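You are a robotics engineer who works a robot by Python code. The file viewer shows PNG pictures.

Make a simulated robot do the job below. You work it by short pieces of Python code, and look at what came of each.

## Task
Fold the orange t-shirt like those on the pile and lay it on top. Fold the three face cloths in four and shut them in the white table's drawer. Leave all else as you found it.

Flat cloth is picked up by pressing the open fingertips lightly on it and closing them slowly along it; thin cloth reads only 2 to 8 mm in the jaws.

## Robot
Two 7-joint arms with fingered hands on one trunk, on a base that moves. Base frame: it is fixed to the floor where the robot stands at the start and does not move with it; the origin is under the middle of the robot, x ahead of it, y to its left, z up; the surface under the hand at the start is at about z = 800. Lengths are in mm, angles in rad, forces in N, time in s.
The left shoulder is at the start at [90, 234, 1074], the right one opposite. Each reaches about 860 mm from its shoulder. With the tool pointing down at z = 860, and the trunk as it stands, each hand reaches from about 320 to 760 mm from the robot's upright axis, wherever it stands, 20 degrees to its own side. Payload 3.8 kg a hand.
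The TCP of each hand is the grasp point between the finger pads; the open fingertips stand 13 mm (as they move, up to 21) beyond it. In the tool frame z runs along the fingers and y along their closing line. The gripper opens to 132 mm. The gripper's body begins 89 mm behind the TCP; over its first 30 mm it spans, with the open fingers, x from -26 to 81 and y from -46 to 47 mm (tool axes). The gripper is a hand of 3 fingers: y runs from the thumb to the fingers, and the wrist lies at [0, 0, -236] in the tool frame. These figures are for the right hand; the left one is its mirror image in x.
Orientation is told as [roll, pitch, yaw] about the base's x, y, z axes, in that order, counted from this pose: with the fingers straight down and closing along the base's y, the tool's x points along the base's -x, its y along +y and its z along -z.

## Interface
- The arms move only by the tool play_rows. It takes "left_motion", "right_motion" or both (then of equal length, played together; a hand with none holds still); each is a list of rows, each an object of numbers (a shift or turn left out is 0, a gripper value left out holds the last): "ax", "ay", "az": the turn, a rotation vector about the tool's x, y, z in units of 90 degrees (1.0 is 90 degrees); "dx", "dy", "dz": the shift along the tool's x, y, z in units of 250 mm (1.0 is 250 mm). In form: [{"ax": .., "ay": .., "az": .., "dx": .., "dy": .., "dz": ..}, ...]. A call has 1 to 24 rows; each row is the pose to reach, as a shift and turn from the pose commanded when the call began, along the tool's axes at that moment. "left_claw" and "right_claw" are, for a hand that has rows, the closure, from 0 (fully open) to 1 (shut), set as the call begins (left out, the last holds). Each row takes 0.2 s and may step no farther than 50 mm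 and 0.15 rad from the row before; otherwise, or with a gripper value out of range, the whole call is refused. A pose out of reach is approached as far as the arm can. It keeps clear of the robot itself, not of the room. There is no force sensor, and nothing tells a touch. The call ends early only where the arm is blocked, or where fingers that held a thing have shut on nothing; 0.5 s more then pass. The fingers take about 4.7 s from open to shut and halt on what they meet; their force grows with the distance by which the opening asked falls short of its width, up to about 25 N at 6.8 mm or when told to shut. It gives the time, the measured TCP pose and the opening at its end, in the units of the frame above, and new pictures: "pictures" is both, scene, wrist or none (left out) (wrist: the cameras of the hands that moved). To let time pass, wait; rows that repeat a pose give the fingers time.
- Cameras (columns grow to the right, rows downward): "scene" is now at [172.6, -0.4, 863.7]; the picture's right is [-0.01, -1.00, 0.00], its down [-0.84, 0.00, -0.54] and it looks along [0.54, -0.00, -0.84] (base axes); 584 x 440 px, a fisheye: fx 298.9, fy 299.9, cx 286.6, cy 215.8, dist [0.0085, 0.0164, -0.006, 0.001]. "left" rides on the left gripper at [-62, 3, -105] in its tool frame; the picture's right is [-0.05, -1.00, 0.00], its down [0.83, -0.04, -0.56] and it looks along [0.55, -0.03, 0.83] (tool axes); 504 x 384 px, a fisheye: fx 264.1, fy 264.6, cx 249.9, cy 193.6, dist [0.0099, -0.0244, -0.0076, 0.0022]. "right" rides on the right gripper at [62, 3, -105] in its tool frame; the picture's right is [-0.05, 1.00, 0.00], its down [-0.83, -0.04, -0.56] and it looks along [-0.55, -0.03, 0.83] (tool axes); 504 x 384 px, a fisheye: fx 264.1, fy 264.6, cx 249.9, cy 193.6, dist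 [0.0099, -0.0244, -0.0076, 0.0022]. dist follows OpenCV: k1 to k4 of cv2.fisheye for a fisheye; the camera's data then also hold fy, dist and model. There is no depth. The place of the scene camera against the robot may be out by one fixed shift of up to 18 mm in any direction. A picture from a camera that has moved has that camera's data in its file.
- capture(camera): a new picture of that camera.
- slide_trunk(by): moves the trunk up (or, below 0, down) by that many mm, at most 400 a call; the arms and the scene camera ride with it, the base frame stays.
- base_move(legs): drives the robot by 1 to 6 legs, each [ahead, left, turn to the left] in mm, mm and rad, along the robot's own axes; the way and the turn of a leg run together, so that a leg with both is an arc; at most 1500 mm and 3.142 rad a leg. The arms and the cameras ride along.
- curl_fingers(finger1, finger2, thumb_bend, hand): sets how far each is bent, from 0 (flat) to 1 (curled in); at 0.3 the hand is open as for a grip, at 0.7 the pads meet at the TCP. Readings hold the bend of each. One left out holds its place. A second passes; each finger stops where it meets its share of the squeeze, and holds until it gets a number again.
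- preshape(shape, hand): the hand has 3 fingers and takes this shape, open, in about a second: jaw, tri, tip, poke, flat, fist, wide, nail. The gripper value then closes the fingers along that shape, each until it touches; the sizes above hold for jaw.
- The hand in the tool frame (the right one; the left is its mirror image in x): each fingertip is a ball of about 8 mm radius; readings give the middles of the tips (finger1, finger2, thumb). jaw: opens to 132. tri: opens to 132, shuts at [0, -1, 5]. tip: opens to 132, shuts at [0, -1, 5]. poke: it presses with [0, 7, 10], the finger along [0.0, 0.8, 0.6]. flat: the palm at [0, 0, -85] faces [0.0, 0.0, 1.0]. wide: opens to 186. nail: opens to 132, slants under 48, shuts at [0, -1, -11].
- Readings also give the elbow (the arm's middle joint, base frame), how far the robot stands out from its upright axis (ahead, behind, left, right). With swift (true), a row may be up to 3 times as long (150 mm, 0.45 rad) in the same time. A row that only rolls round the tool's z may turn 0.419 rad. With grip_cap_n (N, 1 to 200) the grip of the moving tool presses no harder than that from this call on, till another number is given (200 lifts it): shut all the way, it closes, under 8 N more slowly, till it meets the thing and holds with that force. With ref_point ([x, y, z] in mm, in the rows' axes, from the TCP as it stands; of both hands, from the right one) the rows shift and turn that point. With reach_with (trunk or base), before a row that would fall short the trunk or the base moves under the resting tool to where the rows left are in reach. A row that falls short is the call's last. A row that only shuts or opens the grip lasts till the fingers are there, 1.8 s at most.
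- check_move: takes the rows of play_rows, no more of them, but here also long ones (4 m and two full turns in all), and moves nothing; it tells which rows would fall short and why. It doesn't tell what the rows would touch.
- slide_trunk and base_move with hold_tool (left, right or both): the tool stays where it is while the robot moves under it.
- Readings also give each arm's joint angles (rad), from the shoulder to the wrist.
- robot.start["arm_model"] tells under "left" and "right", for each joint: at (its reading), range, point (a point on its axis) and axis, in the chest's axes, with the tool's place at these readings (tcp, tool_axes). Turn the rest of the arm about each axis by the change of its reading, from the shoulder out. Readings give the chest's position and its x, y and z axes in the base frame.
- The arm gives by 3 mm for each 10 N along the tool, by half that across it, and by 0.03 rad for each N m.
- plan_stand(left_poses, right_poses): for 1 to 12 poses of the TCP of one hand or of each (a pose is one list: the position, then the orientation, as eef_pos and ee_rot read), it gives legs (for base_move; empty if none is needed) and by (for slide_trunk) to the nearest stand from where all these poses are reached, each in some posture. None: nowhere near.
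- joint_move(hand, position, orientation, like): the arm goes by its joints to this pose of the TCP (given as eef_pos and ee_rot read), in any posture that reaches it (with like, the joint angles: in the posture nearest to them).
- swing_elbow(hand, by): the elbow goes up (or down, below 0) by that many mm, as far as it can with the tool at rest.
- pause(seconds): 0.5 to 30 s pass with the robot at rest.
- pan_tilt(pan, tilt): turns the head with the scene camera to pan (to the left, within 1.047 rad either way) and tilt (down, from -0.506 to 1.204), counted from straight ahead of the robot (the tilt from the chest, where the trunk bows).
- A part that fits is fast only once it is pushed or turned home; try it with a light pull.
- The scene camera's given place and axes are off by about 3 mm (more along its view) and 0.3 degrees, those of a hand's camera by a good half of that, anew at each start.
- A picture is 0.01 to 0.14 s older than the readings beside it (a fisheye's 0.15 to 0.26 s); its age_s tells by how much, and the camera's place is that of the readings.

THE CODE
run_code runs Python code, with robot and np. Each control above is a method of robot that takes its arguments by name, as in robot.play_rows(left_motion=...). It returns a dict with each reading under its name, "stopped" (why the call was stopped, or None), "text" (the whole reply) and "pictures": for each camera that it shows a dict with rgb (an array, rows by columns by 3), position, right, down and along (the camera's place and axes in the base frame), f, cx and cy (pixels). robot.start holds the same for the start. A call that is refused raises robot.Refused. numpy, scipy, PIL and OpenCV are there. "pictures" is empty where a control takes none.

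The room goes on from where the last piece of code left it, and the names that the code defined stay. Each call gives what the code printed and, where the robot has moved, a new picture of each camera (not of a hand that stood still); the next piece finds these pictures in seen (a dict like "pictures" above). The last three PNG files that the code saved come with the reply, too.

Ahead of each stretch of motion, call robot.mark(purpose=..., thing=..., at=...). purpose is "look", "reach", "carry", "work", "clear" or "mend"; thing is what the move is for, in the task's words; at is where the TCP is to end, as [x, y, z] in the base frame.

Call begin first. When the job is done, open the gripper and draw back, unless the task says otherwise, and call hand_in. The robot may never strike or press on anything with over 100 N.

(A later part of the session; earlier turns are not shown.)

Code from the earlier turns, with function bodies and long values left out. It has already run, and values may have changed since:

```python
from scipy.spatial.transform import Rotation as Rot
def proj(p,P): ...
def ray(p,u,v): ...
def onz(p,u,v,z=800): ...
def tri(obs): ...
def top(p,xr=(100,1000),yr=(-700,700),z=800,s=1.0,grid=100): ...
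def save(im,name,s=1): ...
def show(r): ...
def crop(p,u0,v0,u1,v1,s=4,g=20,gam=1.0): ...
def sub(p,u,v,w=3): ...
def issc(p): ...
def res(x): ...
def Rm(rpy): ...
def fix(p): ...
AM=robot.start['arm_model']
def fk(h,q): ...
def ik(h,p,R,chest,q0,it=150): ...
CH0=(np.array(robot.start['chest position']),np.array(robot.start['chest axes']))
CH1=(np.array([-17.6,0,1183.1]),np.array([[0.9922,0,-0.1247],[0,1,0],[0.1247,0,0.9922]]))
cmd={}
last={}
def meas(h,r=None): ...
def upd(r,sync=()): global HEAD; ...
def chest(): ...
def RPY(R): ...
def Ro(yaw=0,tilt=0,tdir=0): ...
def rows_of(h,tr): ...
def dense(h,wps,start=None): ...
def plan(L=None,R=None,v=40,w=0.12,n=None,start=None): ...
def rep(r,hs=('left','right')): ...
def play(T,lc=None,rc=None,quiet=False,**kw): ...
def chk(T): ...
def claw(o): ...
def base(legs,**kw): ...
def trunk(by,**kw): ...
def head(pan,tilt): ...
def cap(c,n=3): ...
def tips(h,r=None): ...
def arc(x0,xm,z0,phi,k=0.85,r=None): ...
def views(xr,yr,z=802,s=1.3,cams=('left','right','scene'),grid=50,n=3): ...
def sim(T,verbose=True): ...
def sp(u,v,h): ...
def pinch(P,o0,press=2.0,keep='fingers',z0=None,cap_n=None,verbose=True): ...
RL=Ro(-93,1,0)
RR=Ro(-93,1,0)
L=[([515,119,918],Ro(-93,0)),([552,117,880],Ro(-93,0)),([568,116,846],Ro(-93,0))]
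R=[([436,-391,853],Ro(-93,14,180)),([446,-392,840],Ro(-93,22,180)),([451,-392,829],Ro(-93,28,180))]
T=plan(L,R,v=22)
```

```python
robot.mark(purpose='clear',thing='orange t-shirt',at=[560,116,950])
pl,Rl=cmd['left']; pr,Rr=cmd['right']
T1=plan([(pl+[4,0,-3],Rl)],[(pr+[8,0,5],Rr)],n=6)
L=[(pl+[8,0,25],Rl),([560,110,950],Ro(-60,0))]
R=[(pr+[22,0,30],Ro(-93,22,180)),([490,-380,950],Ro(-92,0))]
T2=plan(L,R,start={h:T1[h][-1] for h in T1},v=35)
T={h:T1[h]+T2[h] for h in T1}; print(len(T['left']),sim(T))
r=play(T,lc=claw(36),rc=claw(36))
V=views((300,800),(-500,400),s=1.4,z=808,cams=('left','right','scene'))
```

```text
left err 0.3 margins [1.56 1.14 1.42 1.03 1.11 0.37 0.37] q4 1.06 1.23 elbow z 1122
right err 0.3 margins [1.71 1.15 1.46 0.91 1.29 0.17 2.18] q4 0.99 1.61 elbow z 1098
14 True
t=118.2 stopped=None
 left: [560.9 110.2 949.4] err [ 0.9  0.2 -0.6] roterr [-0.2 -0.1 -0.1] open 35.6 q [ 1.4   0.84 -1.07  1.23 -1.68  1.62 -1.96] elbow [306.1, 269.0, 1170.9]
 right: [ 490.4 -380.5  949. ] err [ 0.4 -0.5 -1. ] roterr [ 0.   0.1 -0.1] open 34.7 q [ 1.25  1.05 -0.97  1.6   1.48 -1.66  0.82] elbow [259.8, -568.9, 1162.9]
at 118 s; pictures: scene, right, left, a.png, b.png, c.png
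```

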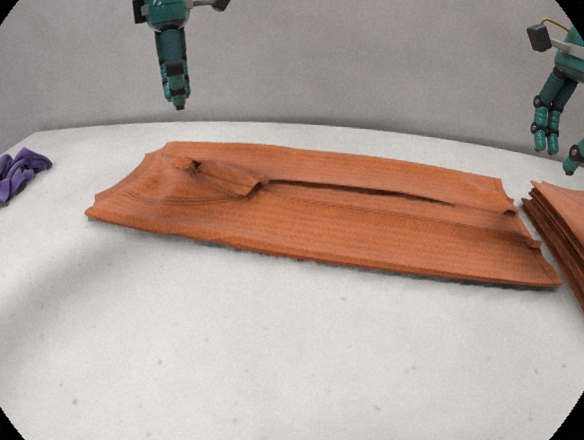

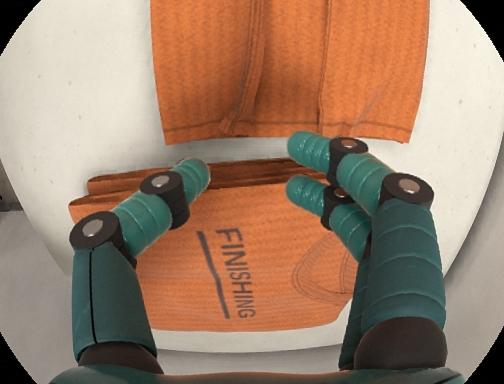

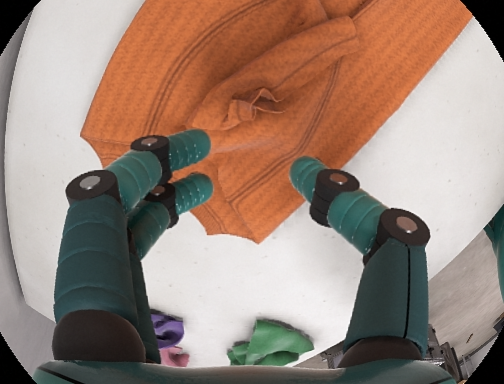

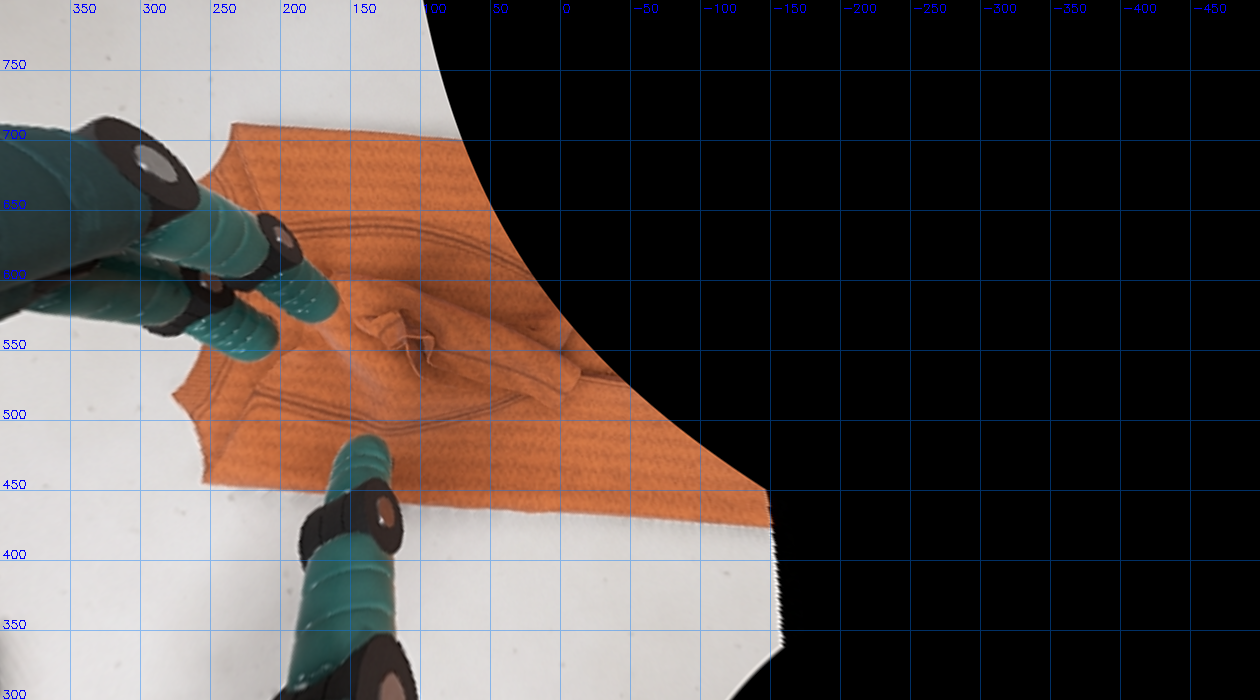

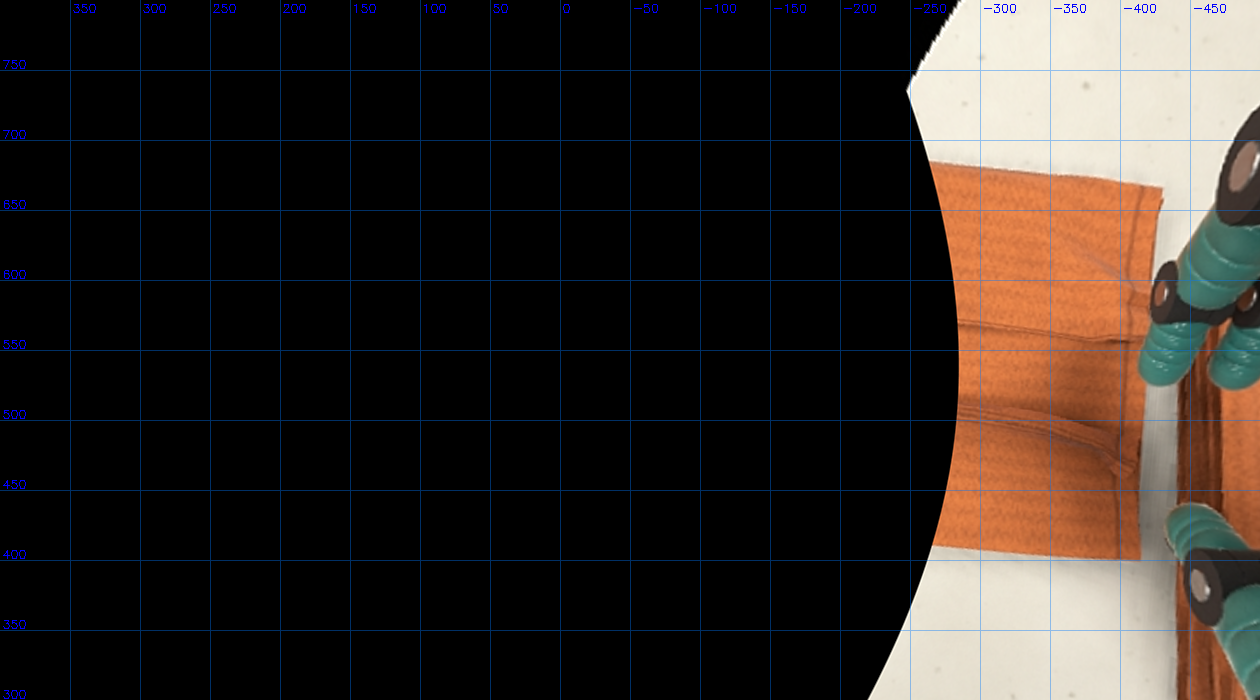

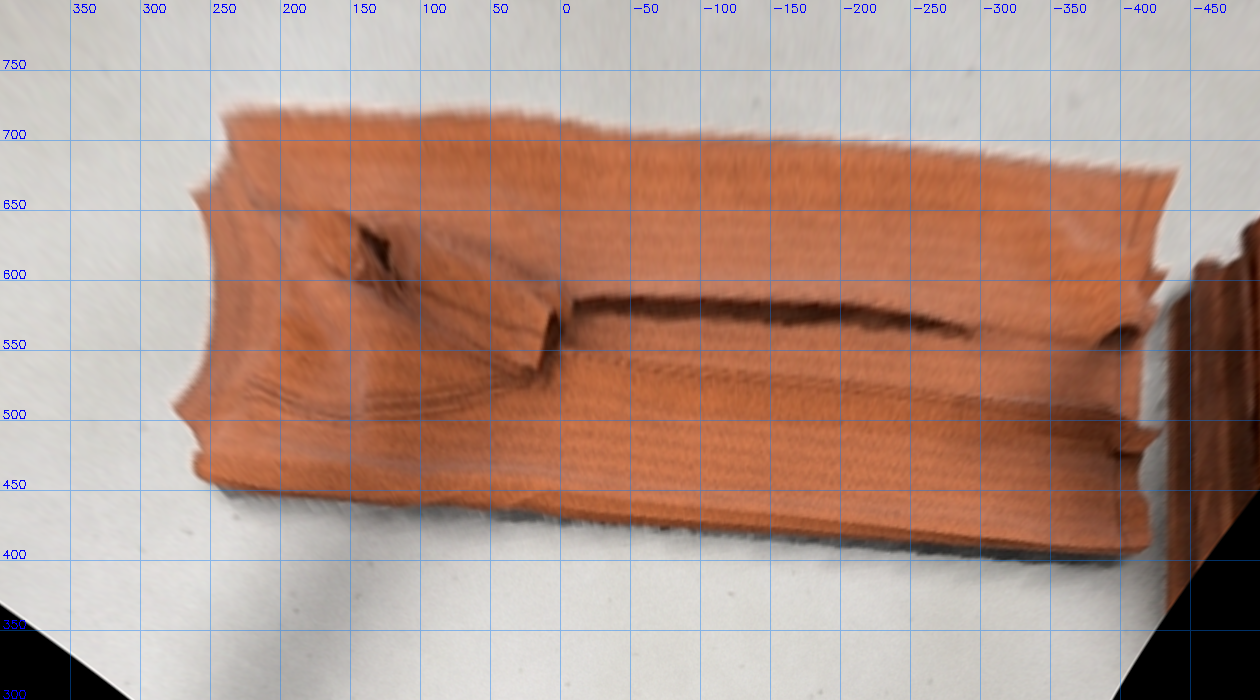

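```python
V={c:cap(c,6) for c in ('left','right','scene')}
save(crop(V['scene'],130,130,290,220,7,gam=0.8),'a.png'); save(crop(V['left'],180,0,380,170,6,gam=0.9),'b.png')
def chest_at(x,y,low):
    c=CH0 if low else CH1
    return (c[0]+[x-2.8,y+2.8,0],c[1])
for nm,ch,poses in (('pick',chest_at(-10,-380,1),dict(left=([646,-398,820],Ro(-3,0)),right=([422,-382,820],Ro(-3,0)))),
                    ('land',chest_at(-10,140,1),dict(left=([692,205,835],Ro(-3,36,-62)),right=([476,222,835],Ro(-3,30,-93))))):
    for h,(p,R) in poses.items(): print(nm,h,ik(h,p,R,ch,AM[h]['at']))
```

```text
pick left (array([ 2.102,  0.114, -1.394,  0.19 , -1.488,  1.533, -1.103]), np.float64(0.34834166537476796), array([ 372.682, -275.736, 1064.783]))
pick right (array([ 1.933,  0.724, -1.306,  1.877,  1.548, -1.543,  0.057]), np.float64(0.045955063241160506), array([ 393.799, -679.628, 1065.251]))
land left (array([ 1.78 ,  0.839, -1.165,  1.141, -1.4  ,  0.98 , -1.025]), np.float64(0.02860410026174881), array([ 377.687,  492.985, 1034.904]))
land right (array([ 2.172,  0.027, -1.501,  0.82 ,  1.584, -1.934, -0.298]), np.float64(0.04473409334456639), array([ 357.926,   70.424, 1076.297]))
at 118 s; pictures: a.png, b.png
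```

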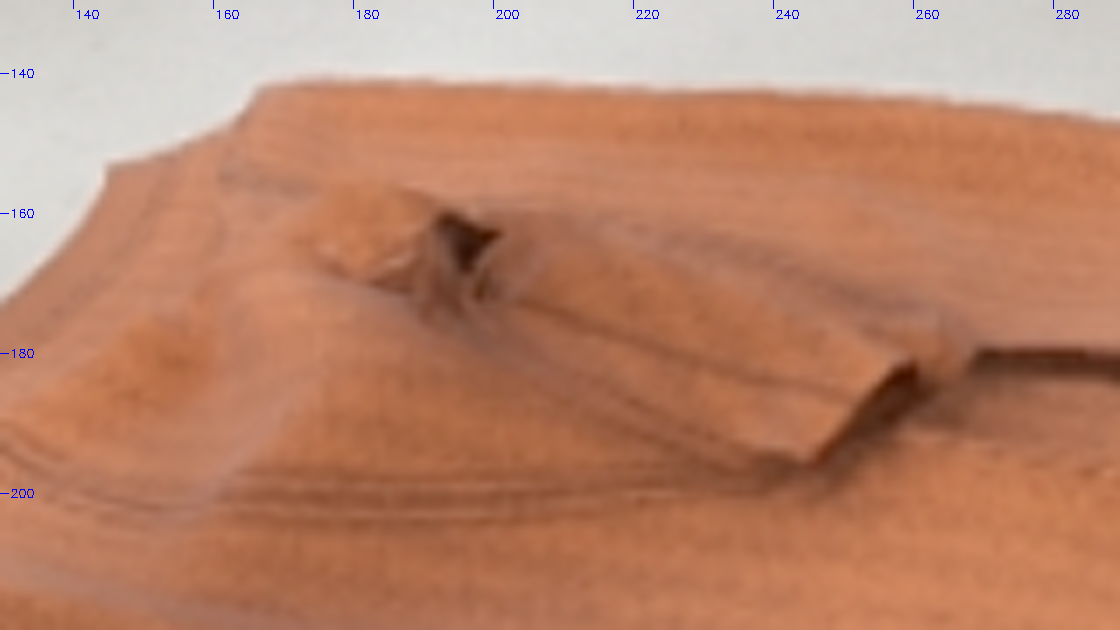

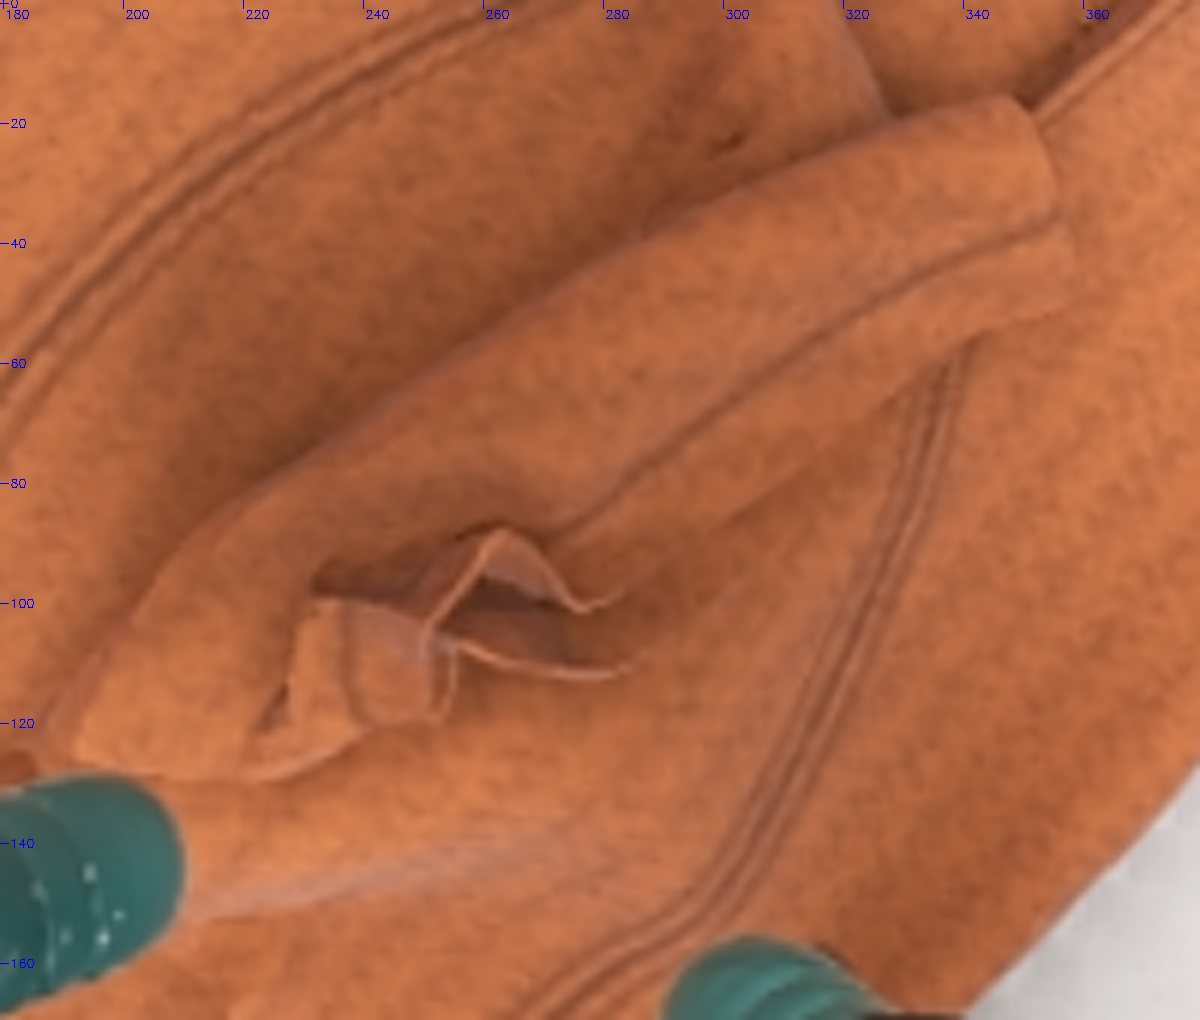

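```python
S,Lc=V['scene'],V['left']
for o in ([(S,200,163),(Lc,263,88)],[(S,192,160),(Lc,232,97)],[(S,259,181),(Lc,349,17)],[(S,245,195),(Lc,360,48)],[(S,176,165),(Lc,195,126)]): print(*tri(o))
```

```text
[563.247  88.954 842.39 ] [2.5212637038696033, 2.5212637038696015]
[579.692 110.035 838.159] [2.9072922134786827, 2.9072922134786636]
[539.984  -5.729 832.035] [1.3261622837583054, 1.3261622837583031]
[513.557   8.001 824.848] [0.9755214788171256, 0.9755214788171356]
[594.956 153.568 819.713] [0.21116702155073938, 0.21116702155072406]
at 118 s; pictures: none, as the robot has not moved
```

```python
robot.mark(purpose='work',thing='orange t-shirt: pat the sleeve ends flat',at=[567,98,830])
RL=Ro(-25,0)
T=plan(L=[([567,98,875],RL),([567,98,830],RL)],v=28)
print(sim(T)); r=play(T,lc=claw(22))
T=plan(L=[([567,98,860],RL),([560,60,950],Ro(-10,0))],v=35); r=play(T)
V={c:cap(c,4) for c in ('left','scene')}
save(crop(V['scene'],130,130,290,220,7,gam=0.8),'a.png')
```

```text
left err 0.2 margins [1.56 1.1  1.44 1.04 1.07 0.38 1.07] q4 1.07 1.22 elbow z 1111
True
t=120.4 stopped=None
 left: [567.5  98.1 829.6] err [ 0.5  0.1 -0.4] roterr [ 0.2  0.  -0.2] open 22.4 q [ 1.27  0.7  -1.13  1.06 -1.79  1.44 -1.41] elbow [309.1, 239.1, 1112.2]
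t=122.0 stopped=None
 left: [560.5  59.6 949.3] err [ 0.5 -0.4 -0.7] roterr [ 0.1 -0.2 -0.3] open 22.4 q [ 1.42  0.73 -1.04  1.21 -1.74  1.66 -1.02] elbow [320.0, 236.0, 1163.0]
at 122 s; pictures: scene, left, a.png
```

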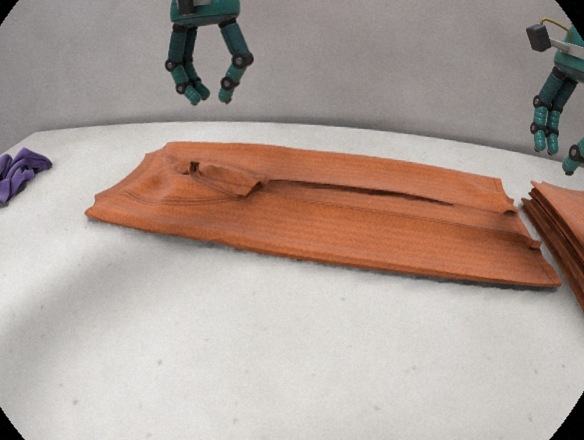

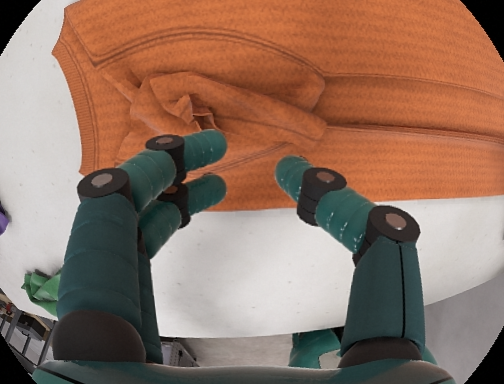

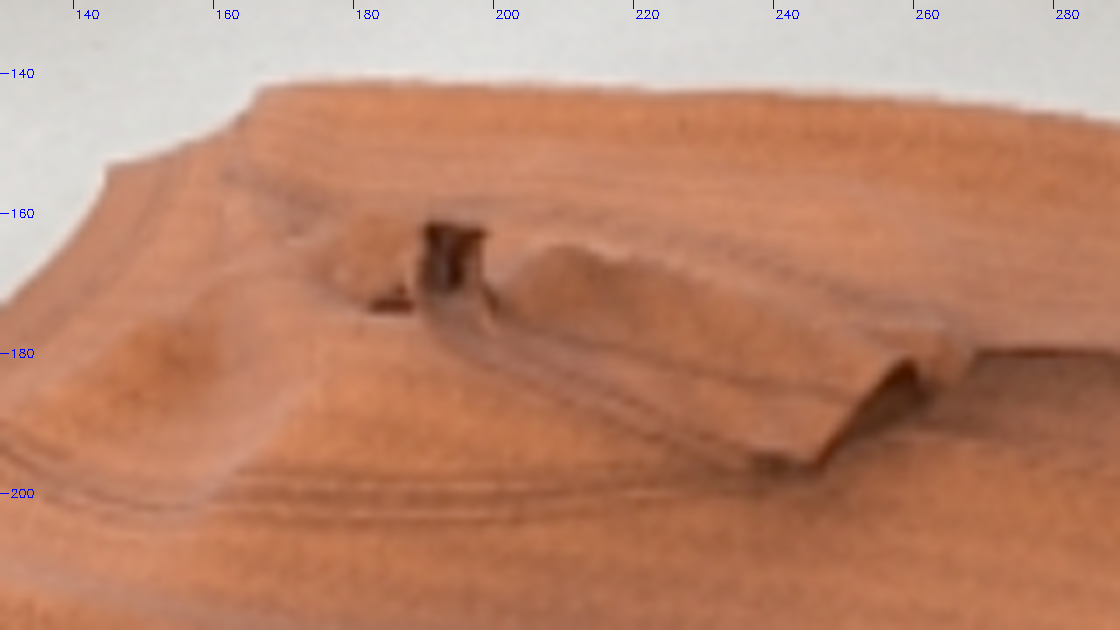

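```python
robot.mark(purpose='reach',thing='orange t-shirt, both hem corners',at=[646,-400,850])
T=plan(L=[([565,10,1005],Ro(-3,0))],R=[([424,-122,1005],Ro(-3,0))])
print(sim(T)); r=play(T,lc=claw(36),rc=claw(36))
head(0.0,0.3)
r=base([[-2,-266,0]]); print(r['stands out'])
r=trunk(-115); rep(r)
```

```text
left err 0.1 margins [1.42 1.03 1.53 1.08 1.13 0.26 1.99] q4 1.11 1.2 elbow z 1163
right err 0.2 margins [1.41 0.95 1.51 0.8  1.34 0.24 2.2 ] q4 1.61 1.71 elbow z 1164
True
t=125.4 stopped=None
 left: [ 565.5    9.6 1004.8] err [ 0.5 -0.4 -0.2] roterr [ 0.2 -0.1  0.1] open 36.1 q [ 1.55  0.63 -1.03  1.11 -1.7   1.75 -0.85] elbow [334.9, 192.9, 1192.8]
 right: [ 424.1 -122.2 1004.6] err [ 0.1 -0.2 -0.4] roterr [-0.1  0.1  0.1] open 34.7 q [ 1.56  0.55 -1.06  1.63  1.52 -1.76 -0.14] elbow [339.0, -403.1, 1186.0]
stopped:None | time:129.7 | left_eef_pos:[562.7, -252.5, 1004.3] | left_ee_rot:[0.002, -0.002, -0.053] | left_opening:36.1 | right_eef_pos:[421.1, -385.0, 1004.4] | right_ee_rot:[-0.002, 0.002, -0.054] | right_opening:34.7 | robot x, y, heading:[-10.6, -380.2, -0.004] | chest position:[-26.0, -379.0, 1183.9] | trunk travel left (down, up):[-482.0, -1.0]
[660.0, 280.0, 390.0, 350.0]
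stopped:None | time:131.6 | left_eef_pos:[562.4, -253.8, 890.8] | left_ee_rot:[0.002, 0.0, -0.053] | left_opening:36.1 | right_eef_pos:[420.4, -386.6, 890.2] | right_ee_rot:[0.002, 0.003, -0.056] | right_opening:34.7 | robot x, y, heading:[-10.7, -380.5, -0.004] | chest position:[34.9, -380.3, 1066.8] | trunk travel left (down, up):[-367.0, 114.0]
t=131.6 stopped=None
 left: [ 562.4 -253.8  890.8] err [0. 0. 0.] roterr [0. 0. 0.] open 36.1 q [ 1.83  0.88 -0.99  1.49 -1.64  1.8  -0.62] elbow [382.0, -24.1, 1061.9]
 right: [ 420.4 -386.6  890.2] err [0. 0. 0.] roterr [0. 0. 0.] open 34.7 q [ 1.74  0.58 -0.84  1.88  1.46 -1.99  0.07] elbow [395.0, -660.1, 1007.9]
at 132 s; pictures: scene, right, left
```

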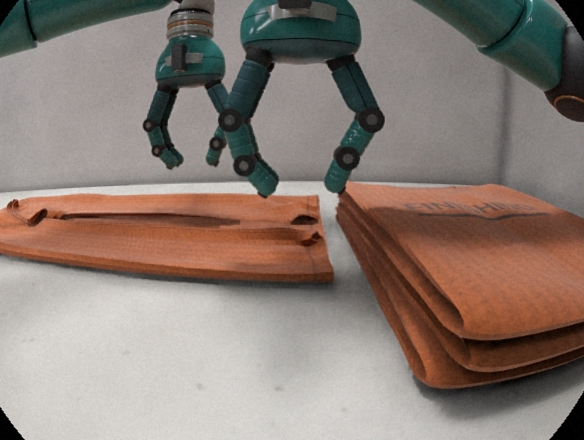

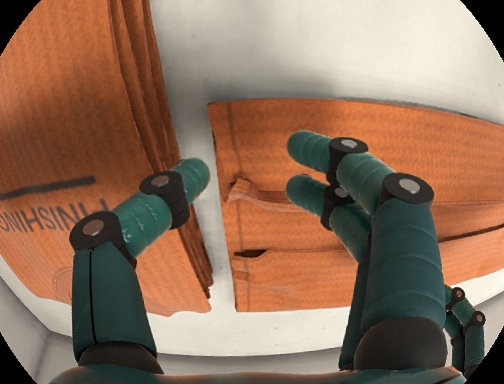

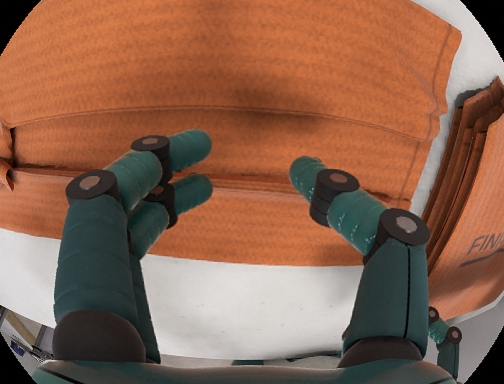

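```python
V={c:cap(c,4) for c in ('left','right','scene')}
PILE_S=V['scene']; PILE_R=V['right']
S=V['scene']
for z in (805,830,858): print(z,[onz(S,*uv,z).round() for uv in ((414,377),(440,357),(463,318))])
RL=Ro(-3,5,-20); RR=Ro(-3,0)
T=plan(L=[([620,-370,875],RL),([643,-397,850],RL)],R=[([421,-380,870],RR),([421,-378,850],RR)])
print(sim(T)); chk(T)
r=play(T)
V={c:cap(c,4) for c in ('left','right','scene')}
save(np.hstack([top(V['left'],xr=(540,740),yr=(-500,-300),z=808,s=3,grid=20),top(V['right'],xr=(340,540),yr=(-500,-300),z=808,s=3,grid=20)]),'a.png'); print(tips('left'),tips('right'))
```

```text
805 [array([ 294., -442.,  805.]), array([ 306., -464.,  805.]), array([ 340., -499.,  805.])]
830 [array([ 272., -428.,  830.]), array([ 282., -445.,  830.]), array([ 310., -474.,  830.])]
858 [array([ 249., -412.,  858.]), array([ 256., -424.,  858.]), array([ 275., -445.,  858.])]
left err 0.3 margins [0.98 0.78 1.48 0.77 1.06 0.21 2.21] q4 0.81 1.47 elbow z 1059
right err 0.2 margins [1.22 0.96 1.66 0.64 1.4  0.02 2.93] q4 1.87 1.88 elbow z 987
True
every row is in reach
left fingertips at the last pose, as now bent (base frame): [[658.0, -371.0, 845.0], [634.0, -370.0, 843.0], [643.0, -423.0, 847.0]]
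right fingertips at the last pose, as now bent (base frame): [[411.0, -351.0, 846.0], [435.0, -353.0, 846.0], [421.0, -404.0, 847.0]]
t=134.2 stopped=None
 left: [ 643.6 -396.6  850.3] err [0.6 0.4 0.3] roterr [ 0.1 -0.2  0. ] open 36.1 q [ 1.98  0.38 -1.09  0.81 -1.8   1.6  -0.79] elbow [402.9, -189.1, 1059.0]
 right: [ 421.6 -377.9  850.4] err [0.6 0.1 0.4] roterr [-0.  -0.3 -0.2] open 34.7 q [ 1.84  0.65 -1.09  1.88  1.5  -1.75  0.08] elbow [397.8, -672.1, 1036.2]
[[ 657.817 -371.92   845.797]
 [ 633.232 -370.865  843.655]
 [ 643.262 -424.202  847.242]] [[ 410.903 -351.26   844.639]
 [ 435.011 -353.512  845.46 ]
 [ 420.596 -405.086  846.603]]
at 134 s; pictures: scene, right, left, a.png
```

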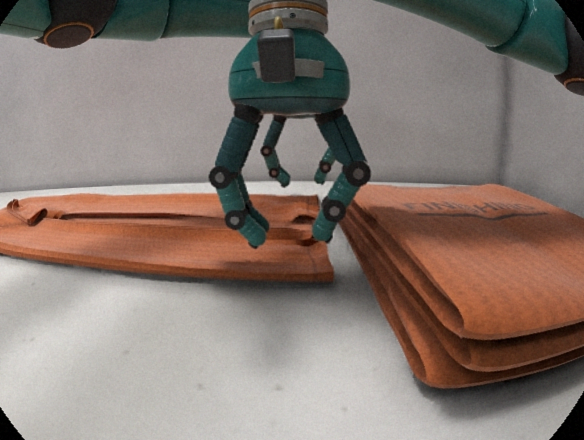

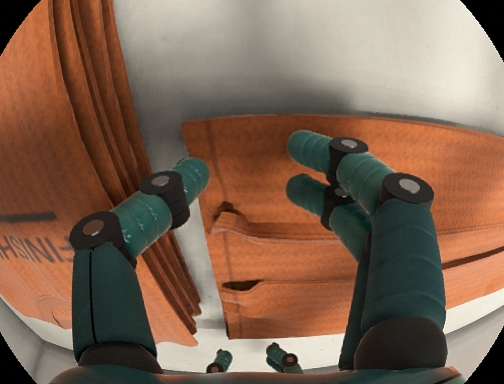

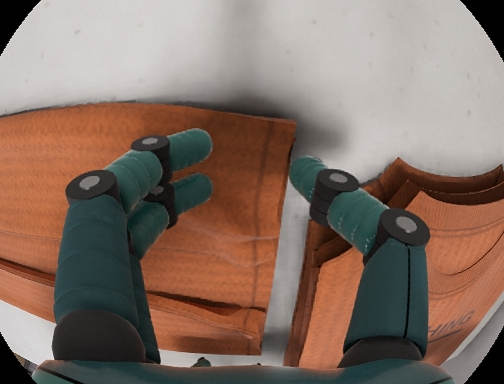

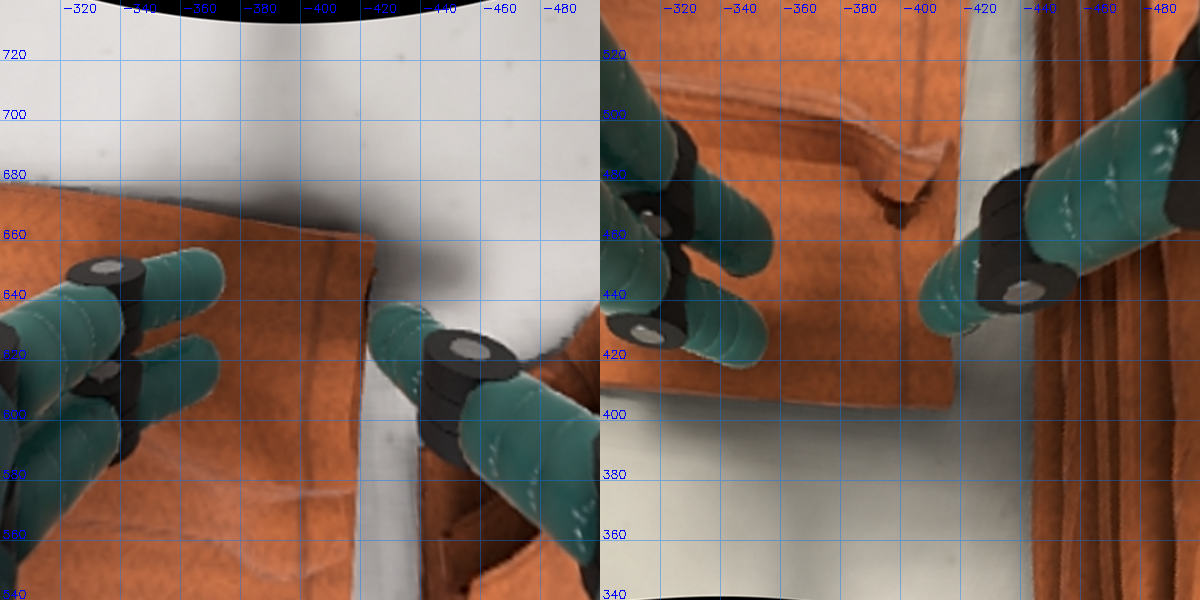

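```python
robot.mark(purpose='work',thing='orange t-shirt: pinch the hem and fold it up to the collar',at=[690,215,835])
RL=Rot.from_euler('x',1.2,degrees=True).as_matrix()@Ro(-3,2,0); RR=Rot.from_euler('x',1.2,degrees=True).as_matrix()@Ro(-3,0)
P=dict(left=([644,-388,816],RL),right=([426,-381,816.5],RR))
print(sim(plan([P['left']],[P['right']])))
r=pinch(P,36,press=3.0)
```

```text
left err 0.1 margins [0.99 0.71 1.44 0.63 1.05 0.41 2.13] q4 0.66 0.78 elbow z 1047
right err 0.1 margins [1.14 1.06 1.44 0.64 1.38 0.27 2.93] q4 1.87 1.88 elbow z 1016
True
pressed by {'left': np.float64(1.1000000000000227), 'right': np.float64(2.1000000000000227)} {'left': array([813.479, 812.56 , 812.974]), 'right': array([813.863, 814.615, 814.577])}
t=137.8 stopped=None
 left: [ 645.5 -369.6  817.8] err [0.559 0.429 3.7  ] roterr [ 0.1 -0.2 -0. ] open 0.0 q [ 1.95  0.37 -1.12  0.74 -1.8   1.6  -0.86] elbow [403.1, -189.1, 1046.0]
 right: [ 428.1 -362.3  819.4] err [1.158 0.729 3.8  ] roterr [ 0.  -0.4  0.2] open 3.4 q [ 1.79  0.61 -1.12  1.83  1.42 -1.69  0.04] elbow [397.0, -662.9, 1017.0]
left [[-12.6, 4.7, 5.5], [12.1, 4.9, 5.8], [0.7, -15.3, 5.6]]
right [[12.3, 2.4, 4.9], [-12.8, 3.5, 6.0], [-0.3, -16.9, 4.3]]
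at 138 s; pictures: scene, right, left
```

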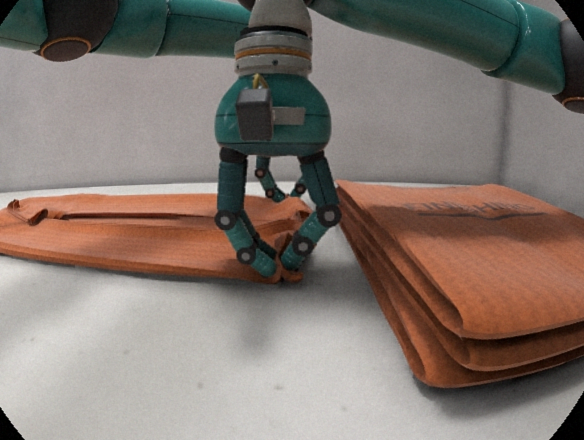

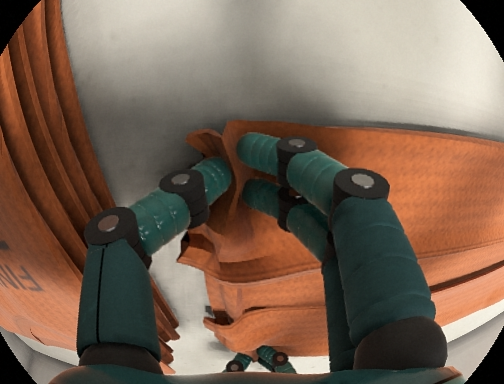

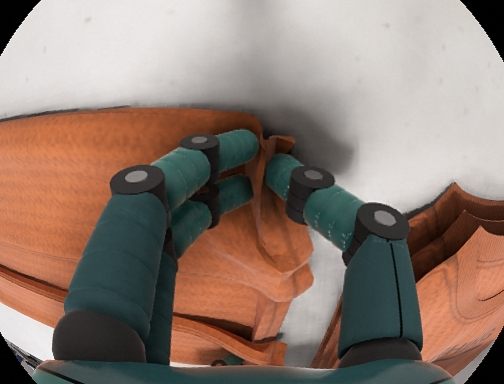

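```python
W3=np.array([0.077,0.997,0]); HL=np.array([645.5,-370,817]); HR=np.array([427.5,-363,818]); Z=np.array([0,0,1.])
L=[(HL+W3*25+Z*45,Ro(-3,8,10)),(HL+W3*105+Z*125,Ro(-3,20,5)),(HL+W3*190+Z*200,Ro(-3,30,0))]
R=[(HR+W3*25+Z*45,Ro(-3,2,90)),(HR+W3*105+Z*125,Ro(-3,8,80)),(HR+W3*190+Z*200,Ro(-3,15,60))]
T=plan(L,R,v=30); ok=sim(T); chk(T)
for by in (-185,75):
    for h,(p,Rr) in (('left',L[-1]),('right',R[-1])): print(by,h,ik(h,p+[8,195,0],Rr,chest_at(-2,by,1),last[h+'_joint angles']))
```

```text
left err 0.3 margins [1.   0.79 1.44 0.74 0.99 0.37 2.16] q4 0.77 1.55 elbow z 1047
right err 0.2 margins [0.71 0.63 1.45 0.69 1.32 0.26 2.94] q4 1.26 1.82 elbow z 1019
every row is in reach
left fingertips at the last pose, as now bent (base frame): [[674.0, -176.0, 1018.0], [653.0, -175.0, 1006.0], [662.0, -193.0, 1013.0]]
right fingertips at the last pose, as now bent (base frame): [[431.0, -169.0, 1013.0], [455.0, -169.0, 1016.0], [443.0, -186.0, 1012.0]]
-185 left (array([ 1.973,  1.082, -0.974,  1.524, -1.874,  1.577, -0.771]), np.float64(0.027628659947925398), array([ 358.275,  219.719, 1118.835]))
-185 right (array([ 2.25 ,  0.229, -0.942,  1.256,  1.487, -1.716, -0.001]), np.float64(0.020930325119239614), array([ 384.28 , -307.185, 1135.713]))
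75 left (array([ 2.235,  0.416, -1.126,  1.02 , -1.977,  1.585, -0.572]), np.float64(0.05311963711766985), array([ 397.779,  259.39 , 1142.226]))
75 right (array([ 1.957,  0.957, -0.769,  1.95 ,  1.734, -1.786, -0.043]), np.float64(0.2026993964833632), array([ 376.177, -293.819, 1109.076]))
at 138 s; pictures: scene
```

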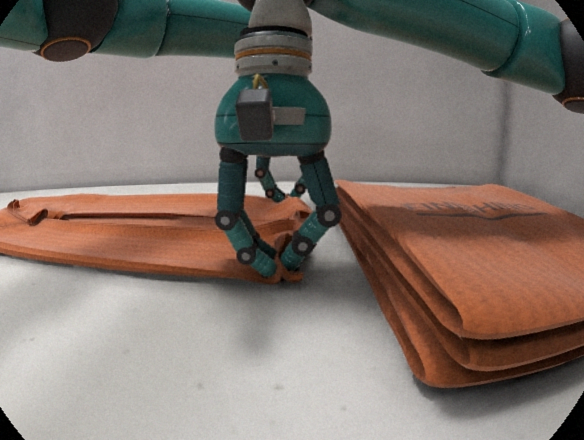

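```python
r=play(T)
```

```text
t=141.0 stopped=None
 left: [ 660.  -180.4 1017.6] err [-0.13  0.17  0.6 ] roterr [0.  0.  0.1] open 0.0 q [ 1.96  1.1  -0.97  1.55 -1.87  1.58 -0.76] elbow [352.8, 27.2, 1120.1]
 right: [ 442.4 -173.  1018.1] err [0.27 0.57 0.1 ] roterr [-0.   0.   0.1] open 3.9 q [ 2.26  0.22 -0.96  1.25  1.5  -1.7   0.01] elbow [379.0, -502.9, 1139.3]
at 141 s; pictures: scene, right, left
```

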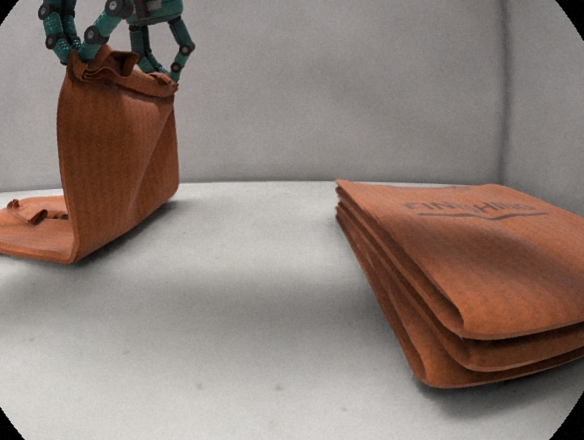

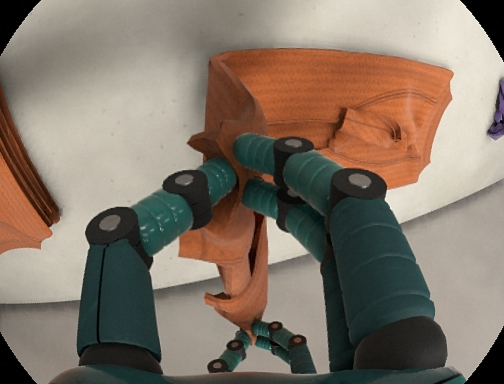

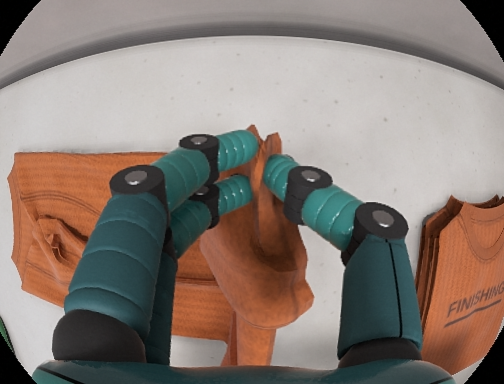

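```python
base([[7,195,0]])
r=base([[-2,260,0]],hold_tool='both'); rep(r)
V=views((300,800),(-300,400),s=1.6,z=808,cams=('left','right','scene'))
```

```text
stopped:None | time:144.0 | left_eef_pos:[667.8, 16.0, 1017.1] | left_ee_rot:[0.031, -0.52, -0.059] | left_opening:0.0 | right_eef_pos:[450.5, 23.6, 1018.1] | right_ee_rot:[0.234, -0.117, -0.066] | right_opening:3.9 | robot x, y, heading:[0.1, -187.1, -0.003] | chest position:[42.8, -183.1, 1066.3] | trunk travel left (down, up):[-367.0, 115.0]
stopped:None | time:150.4 | left_eef_pos:[668.0, 18.0, 1017.4] | left_ee_rot:[0.031, -0.52, -0.059] | left_opening:0.0 | right_eef_pos:[451.0, 25.5, 1017.4] | right_ee_rot:[0.234, -0.12, -0.065] | right_opening:3.9 | robot x, y, heading:[0.6, 81.5, -0.003] | chest position:[42.3, 78.5, 1065.5] | trunk travel left (down, up):[-366.0, 115.0]
t=150.4 stopped=None
 left: [ 668.    18.  1017.4] err [0. 0. 0.] roterr [0. 0. 0.] open 0.0 q [ 2.22  0.43 -1.1   1.06 -1.99  1.61 -0.56] elbow [404.0, 265.0, 1139.9]
 right: [ 451.    25.5 1017.4] err [0. 0. 0.] roterr [0. 0. 0.] open 3.9 q [ 1.92  0.91 -0.72  1.95  1.7  -1.83 -0.02] elbow [385.1, -283.9, 1097.0]
at 154 s; pictures: scene, right, left, a.png, b.png, c.png
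```

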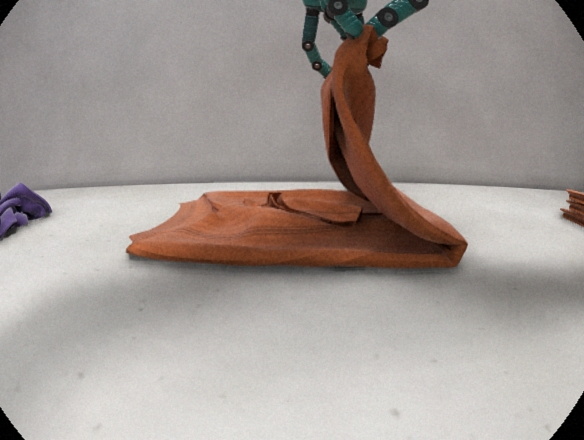

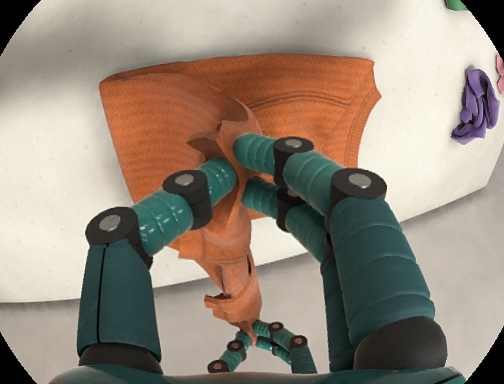

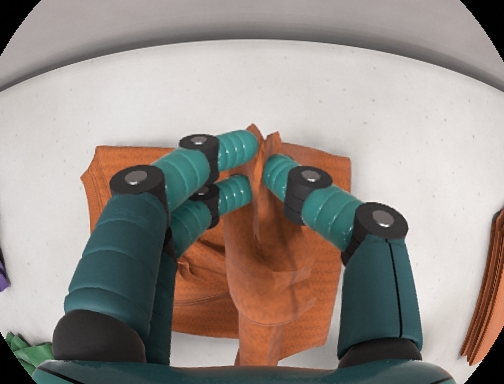

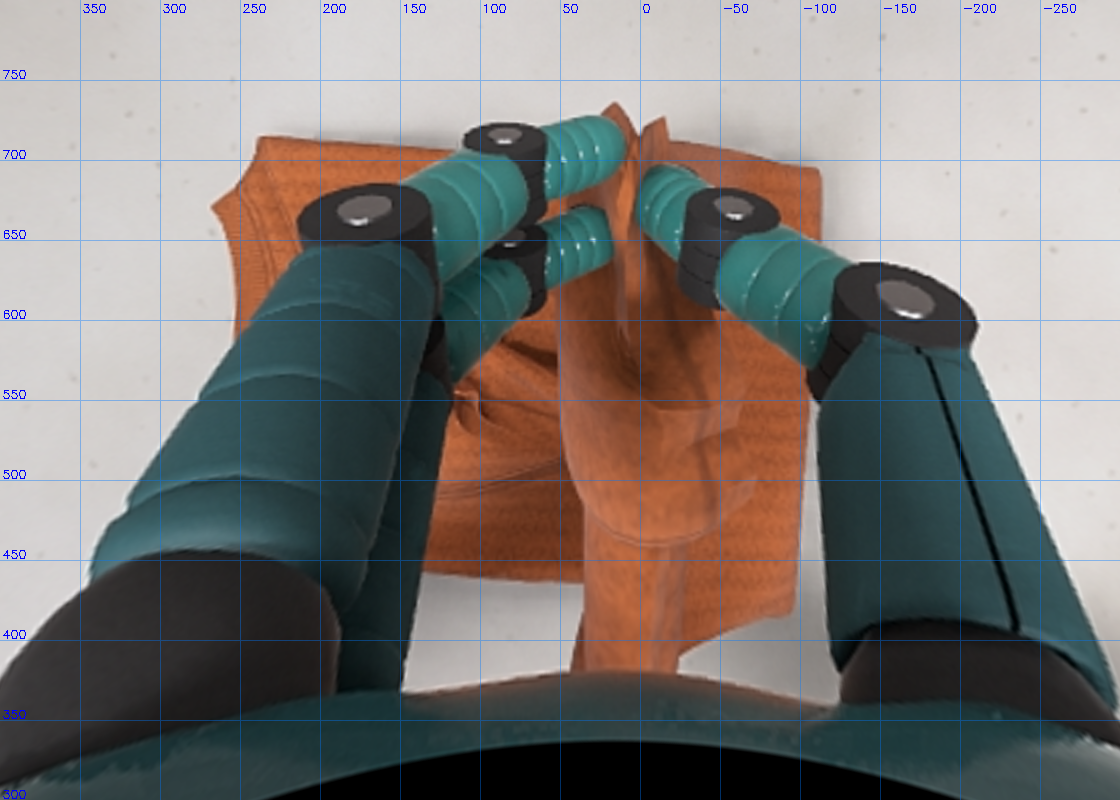

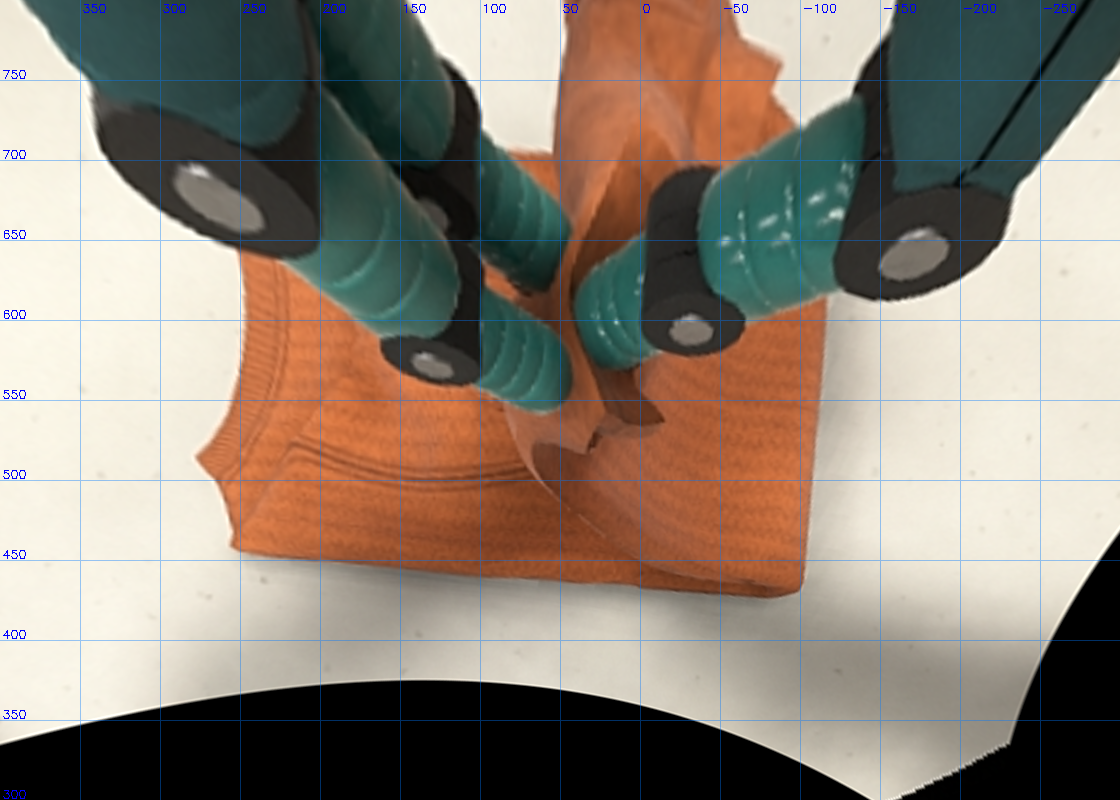

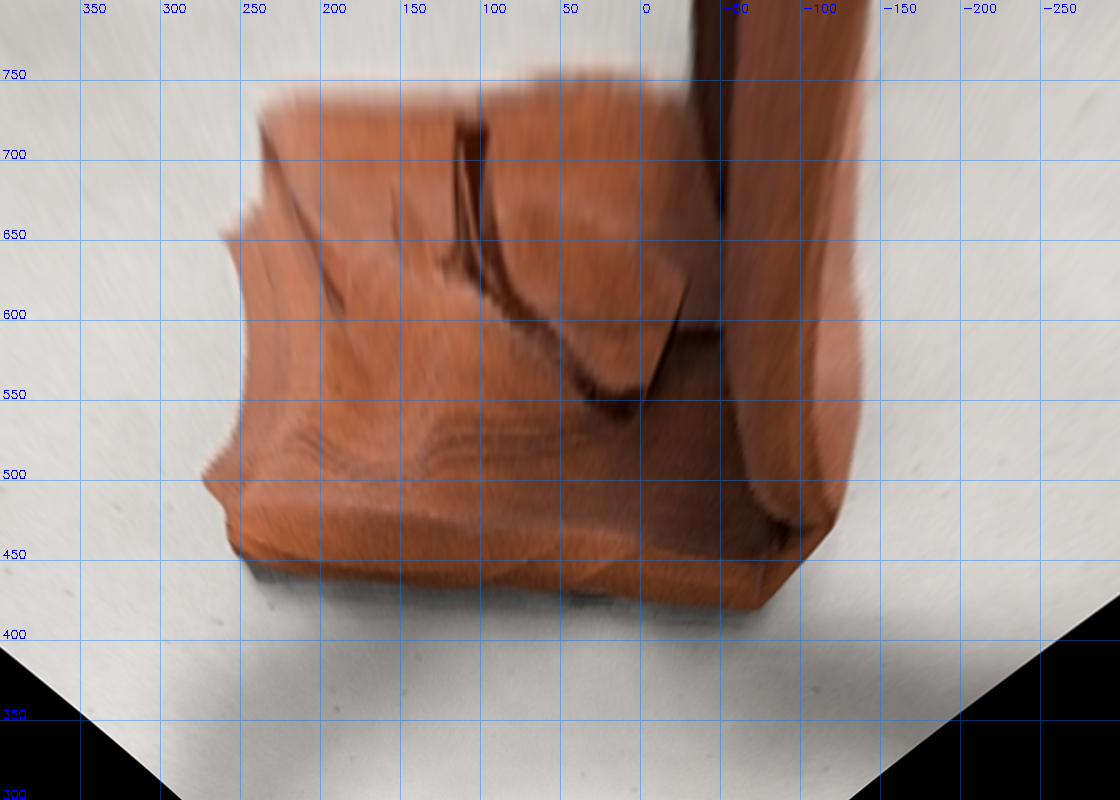

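```python
L=[(HL+W3*450+Z*150,Ro(-3,25,-35)),(HL+W3*515+Z*78,Ro(-3,28,-68)),(HL+W3*553+Z*22,Ro(-3,33,-85))]
R=[(HR+W3*450+Z*150,Ro(-3,10,-30)),(HR+W3*515+Z*78,Ro(-3,22,-78)),(HR+W3*553+Z*21,Ro(-3,30,-85))]
T=plan(L,R,v=28); ok=sim(T); chk(T)
if ok:
    r=play(T)
    V=views((350,800),(-200,350),s=2,z=812,cams=('left','right','scene'))
```

```text
left err 0.2 margins [0.76 0.85 1.47 0.82 0.88 0.41 1.79] q4 0.86 1.18 elbow z 1008
right err 0.2 margins [0.81 0.34 1.17 0.57 1.17 0.02 2.77] q4 0.81 1.94 elbow z 1068
every row is in reach
left fingertips at the last pose, as now bent (base frame): [[701.0, 182.0, 833.0], [677.0, 183.0, 831.0], [687.0, 168.0, 843.0]]
right fingertips at the last pose, as now bent (base frame): [[458.0, 188.0, 834.0], [482.0, 188.0, 836.0], [469.0, 175.0, 844.0]]
t=160.8 stopped=None
 left: [687.4 181.9 839.4] err [-0.681  0.559  0.4  ] roterr [-0.1 -0.2  0.1] open 0.0 q [ 1.69  0.73 -0.78  0.87 -1.48  1.42 -1.2 ] elbow [394.0, 407.1, 1008.1]
 right: [470.1 188.1 838.8] err [ 0.019 -0.241 -0.2  ] roterr [-0.  -0.  -0.1] open 3.9 q [ 2.28 -0.05 -1.66  0.81  1.74 -1.84 -0.24] elbow [351.0, 33.0, 1098.1]
at 161 s; pictures: scene, right, left, a.png, b.png, c.png
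```

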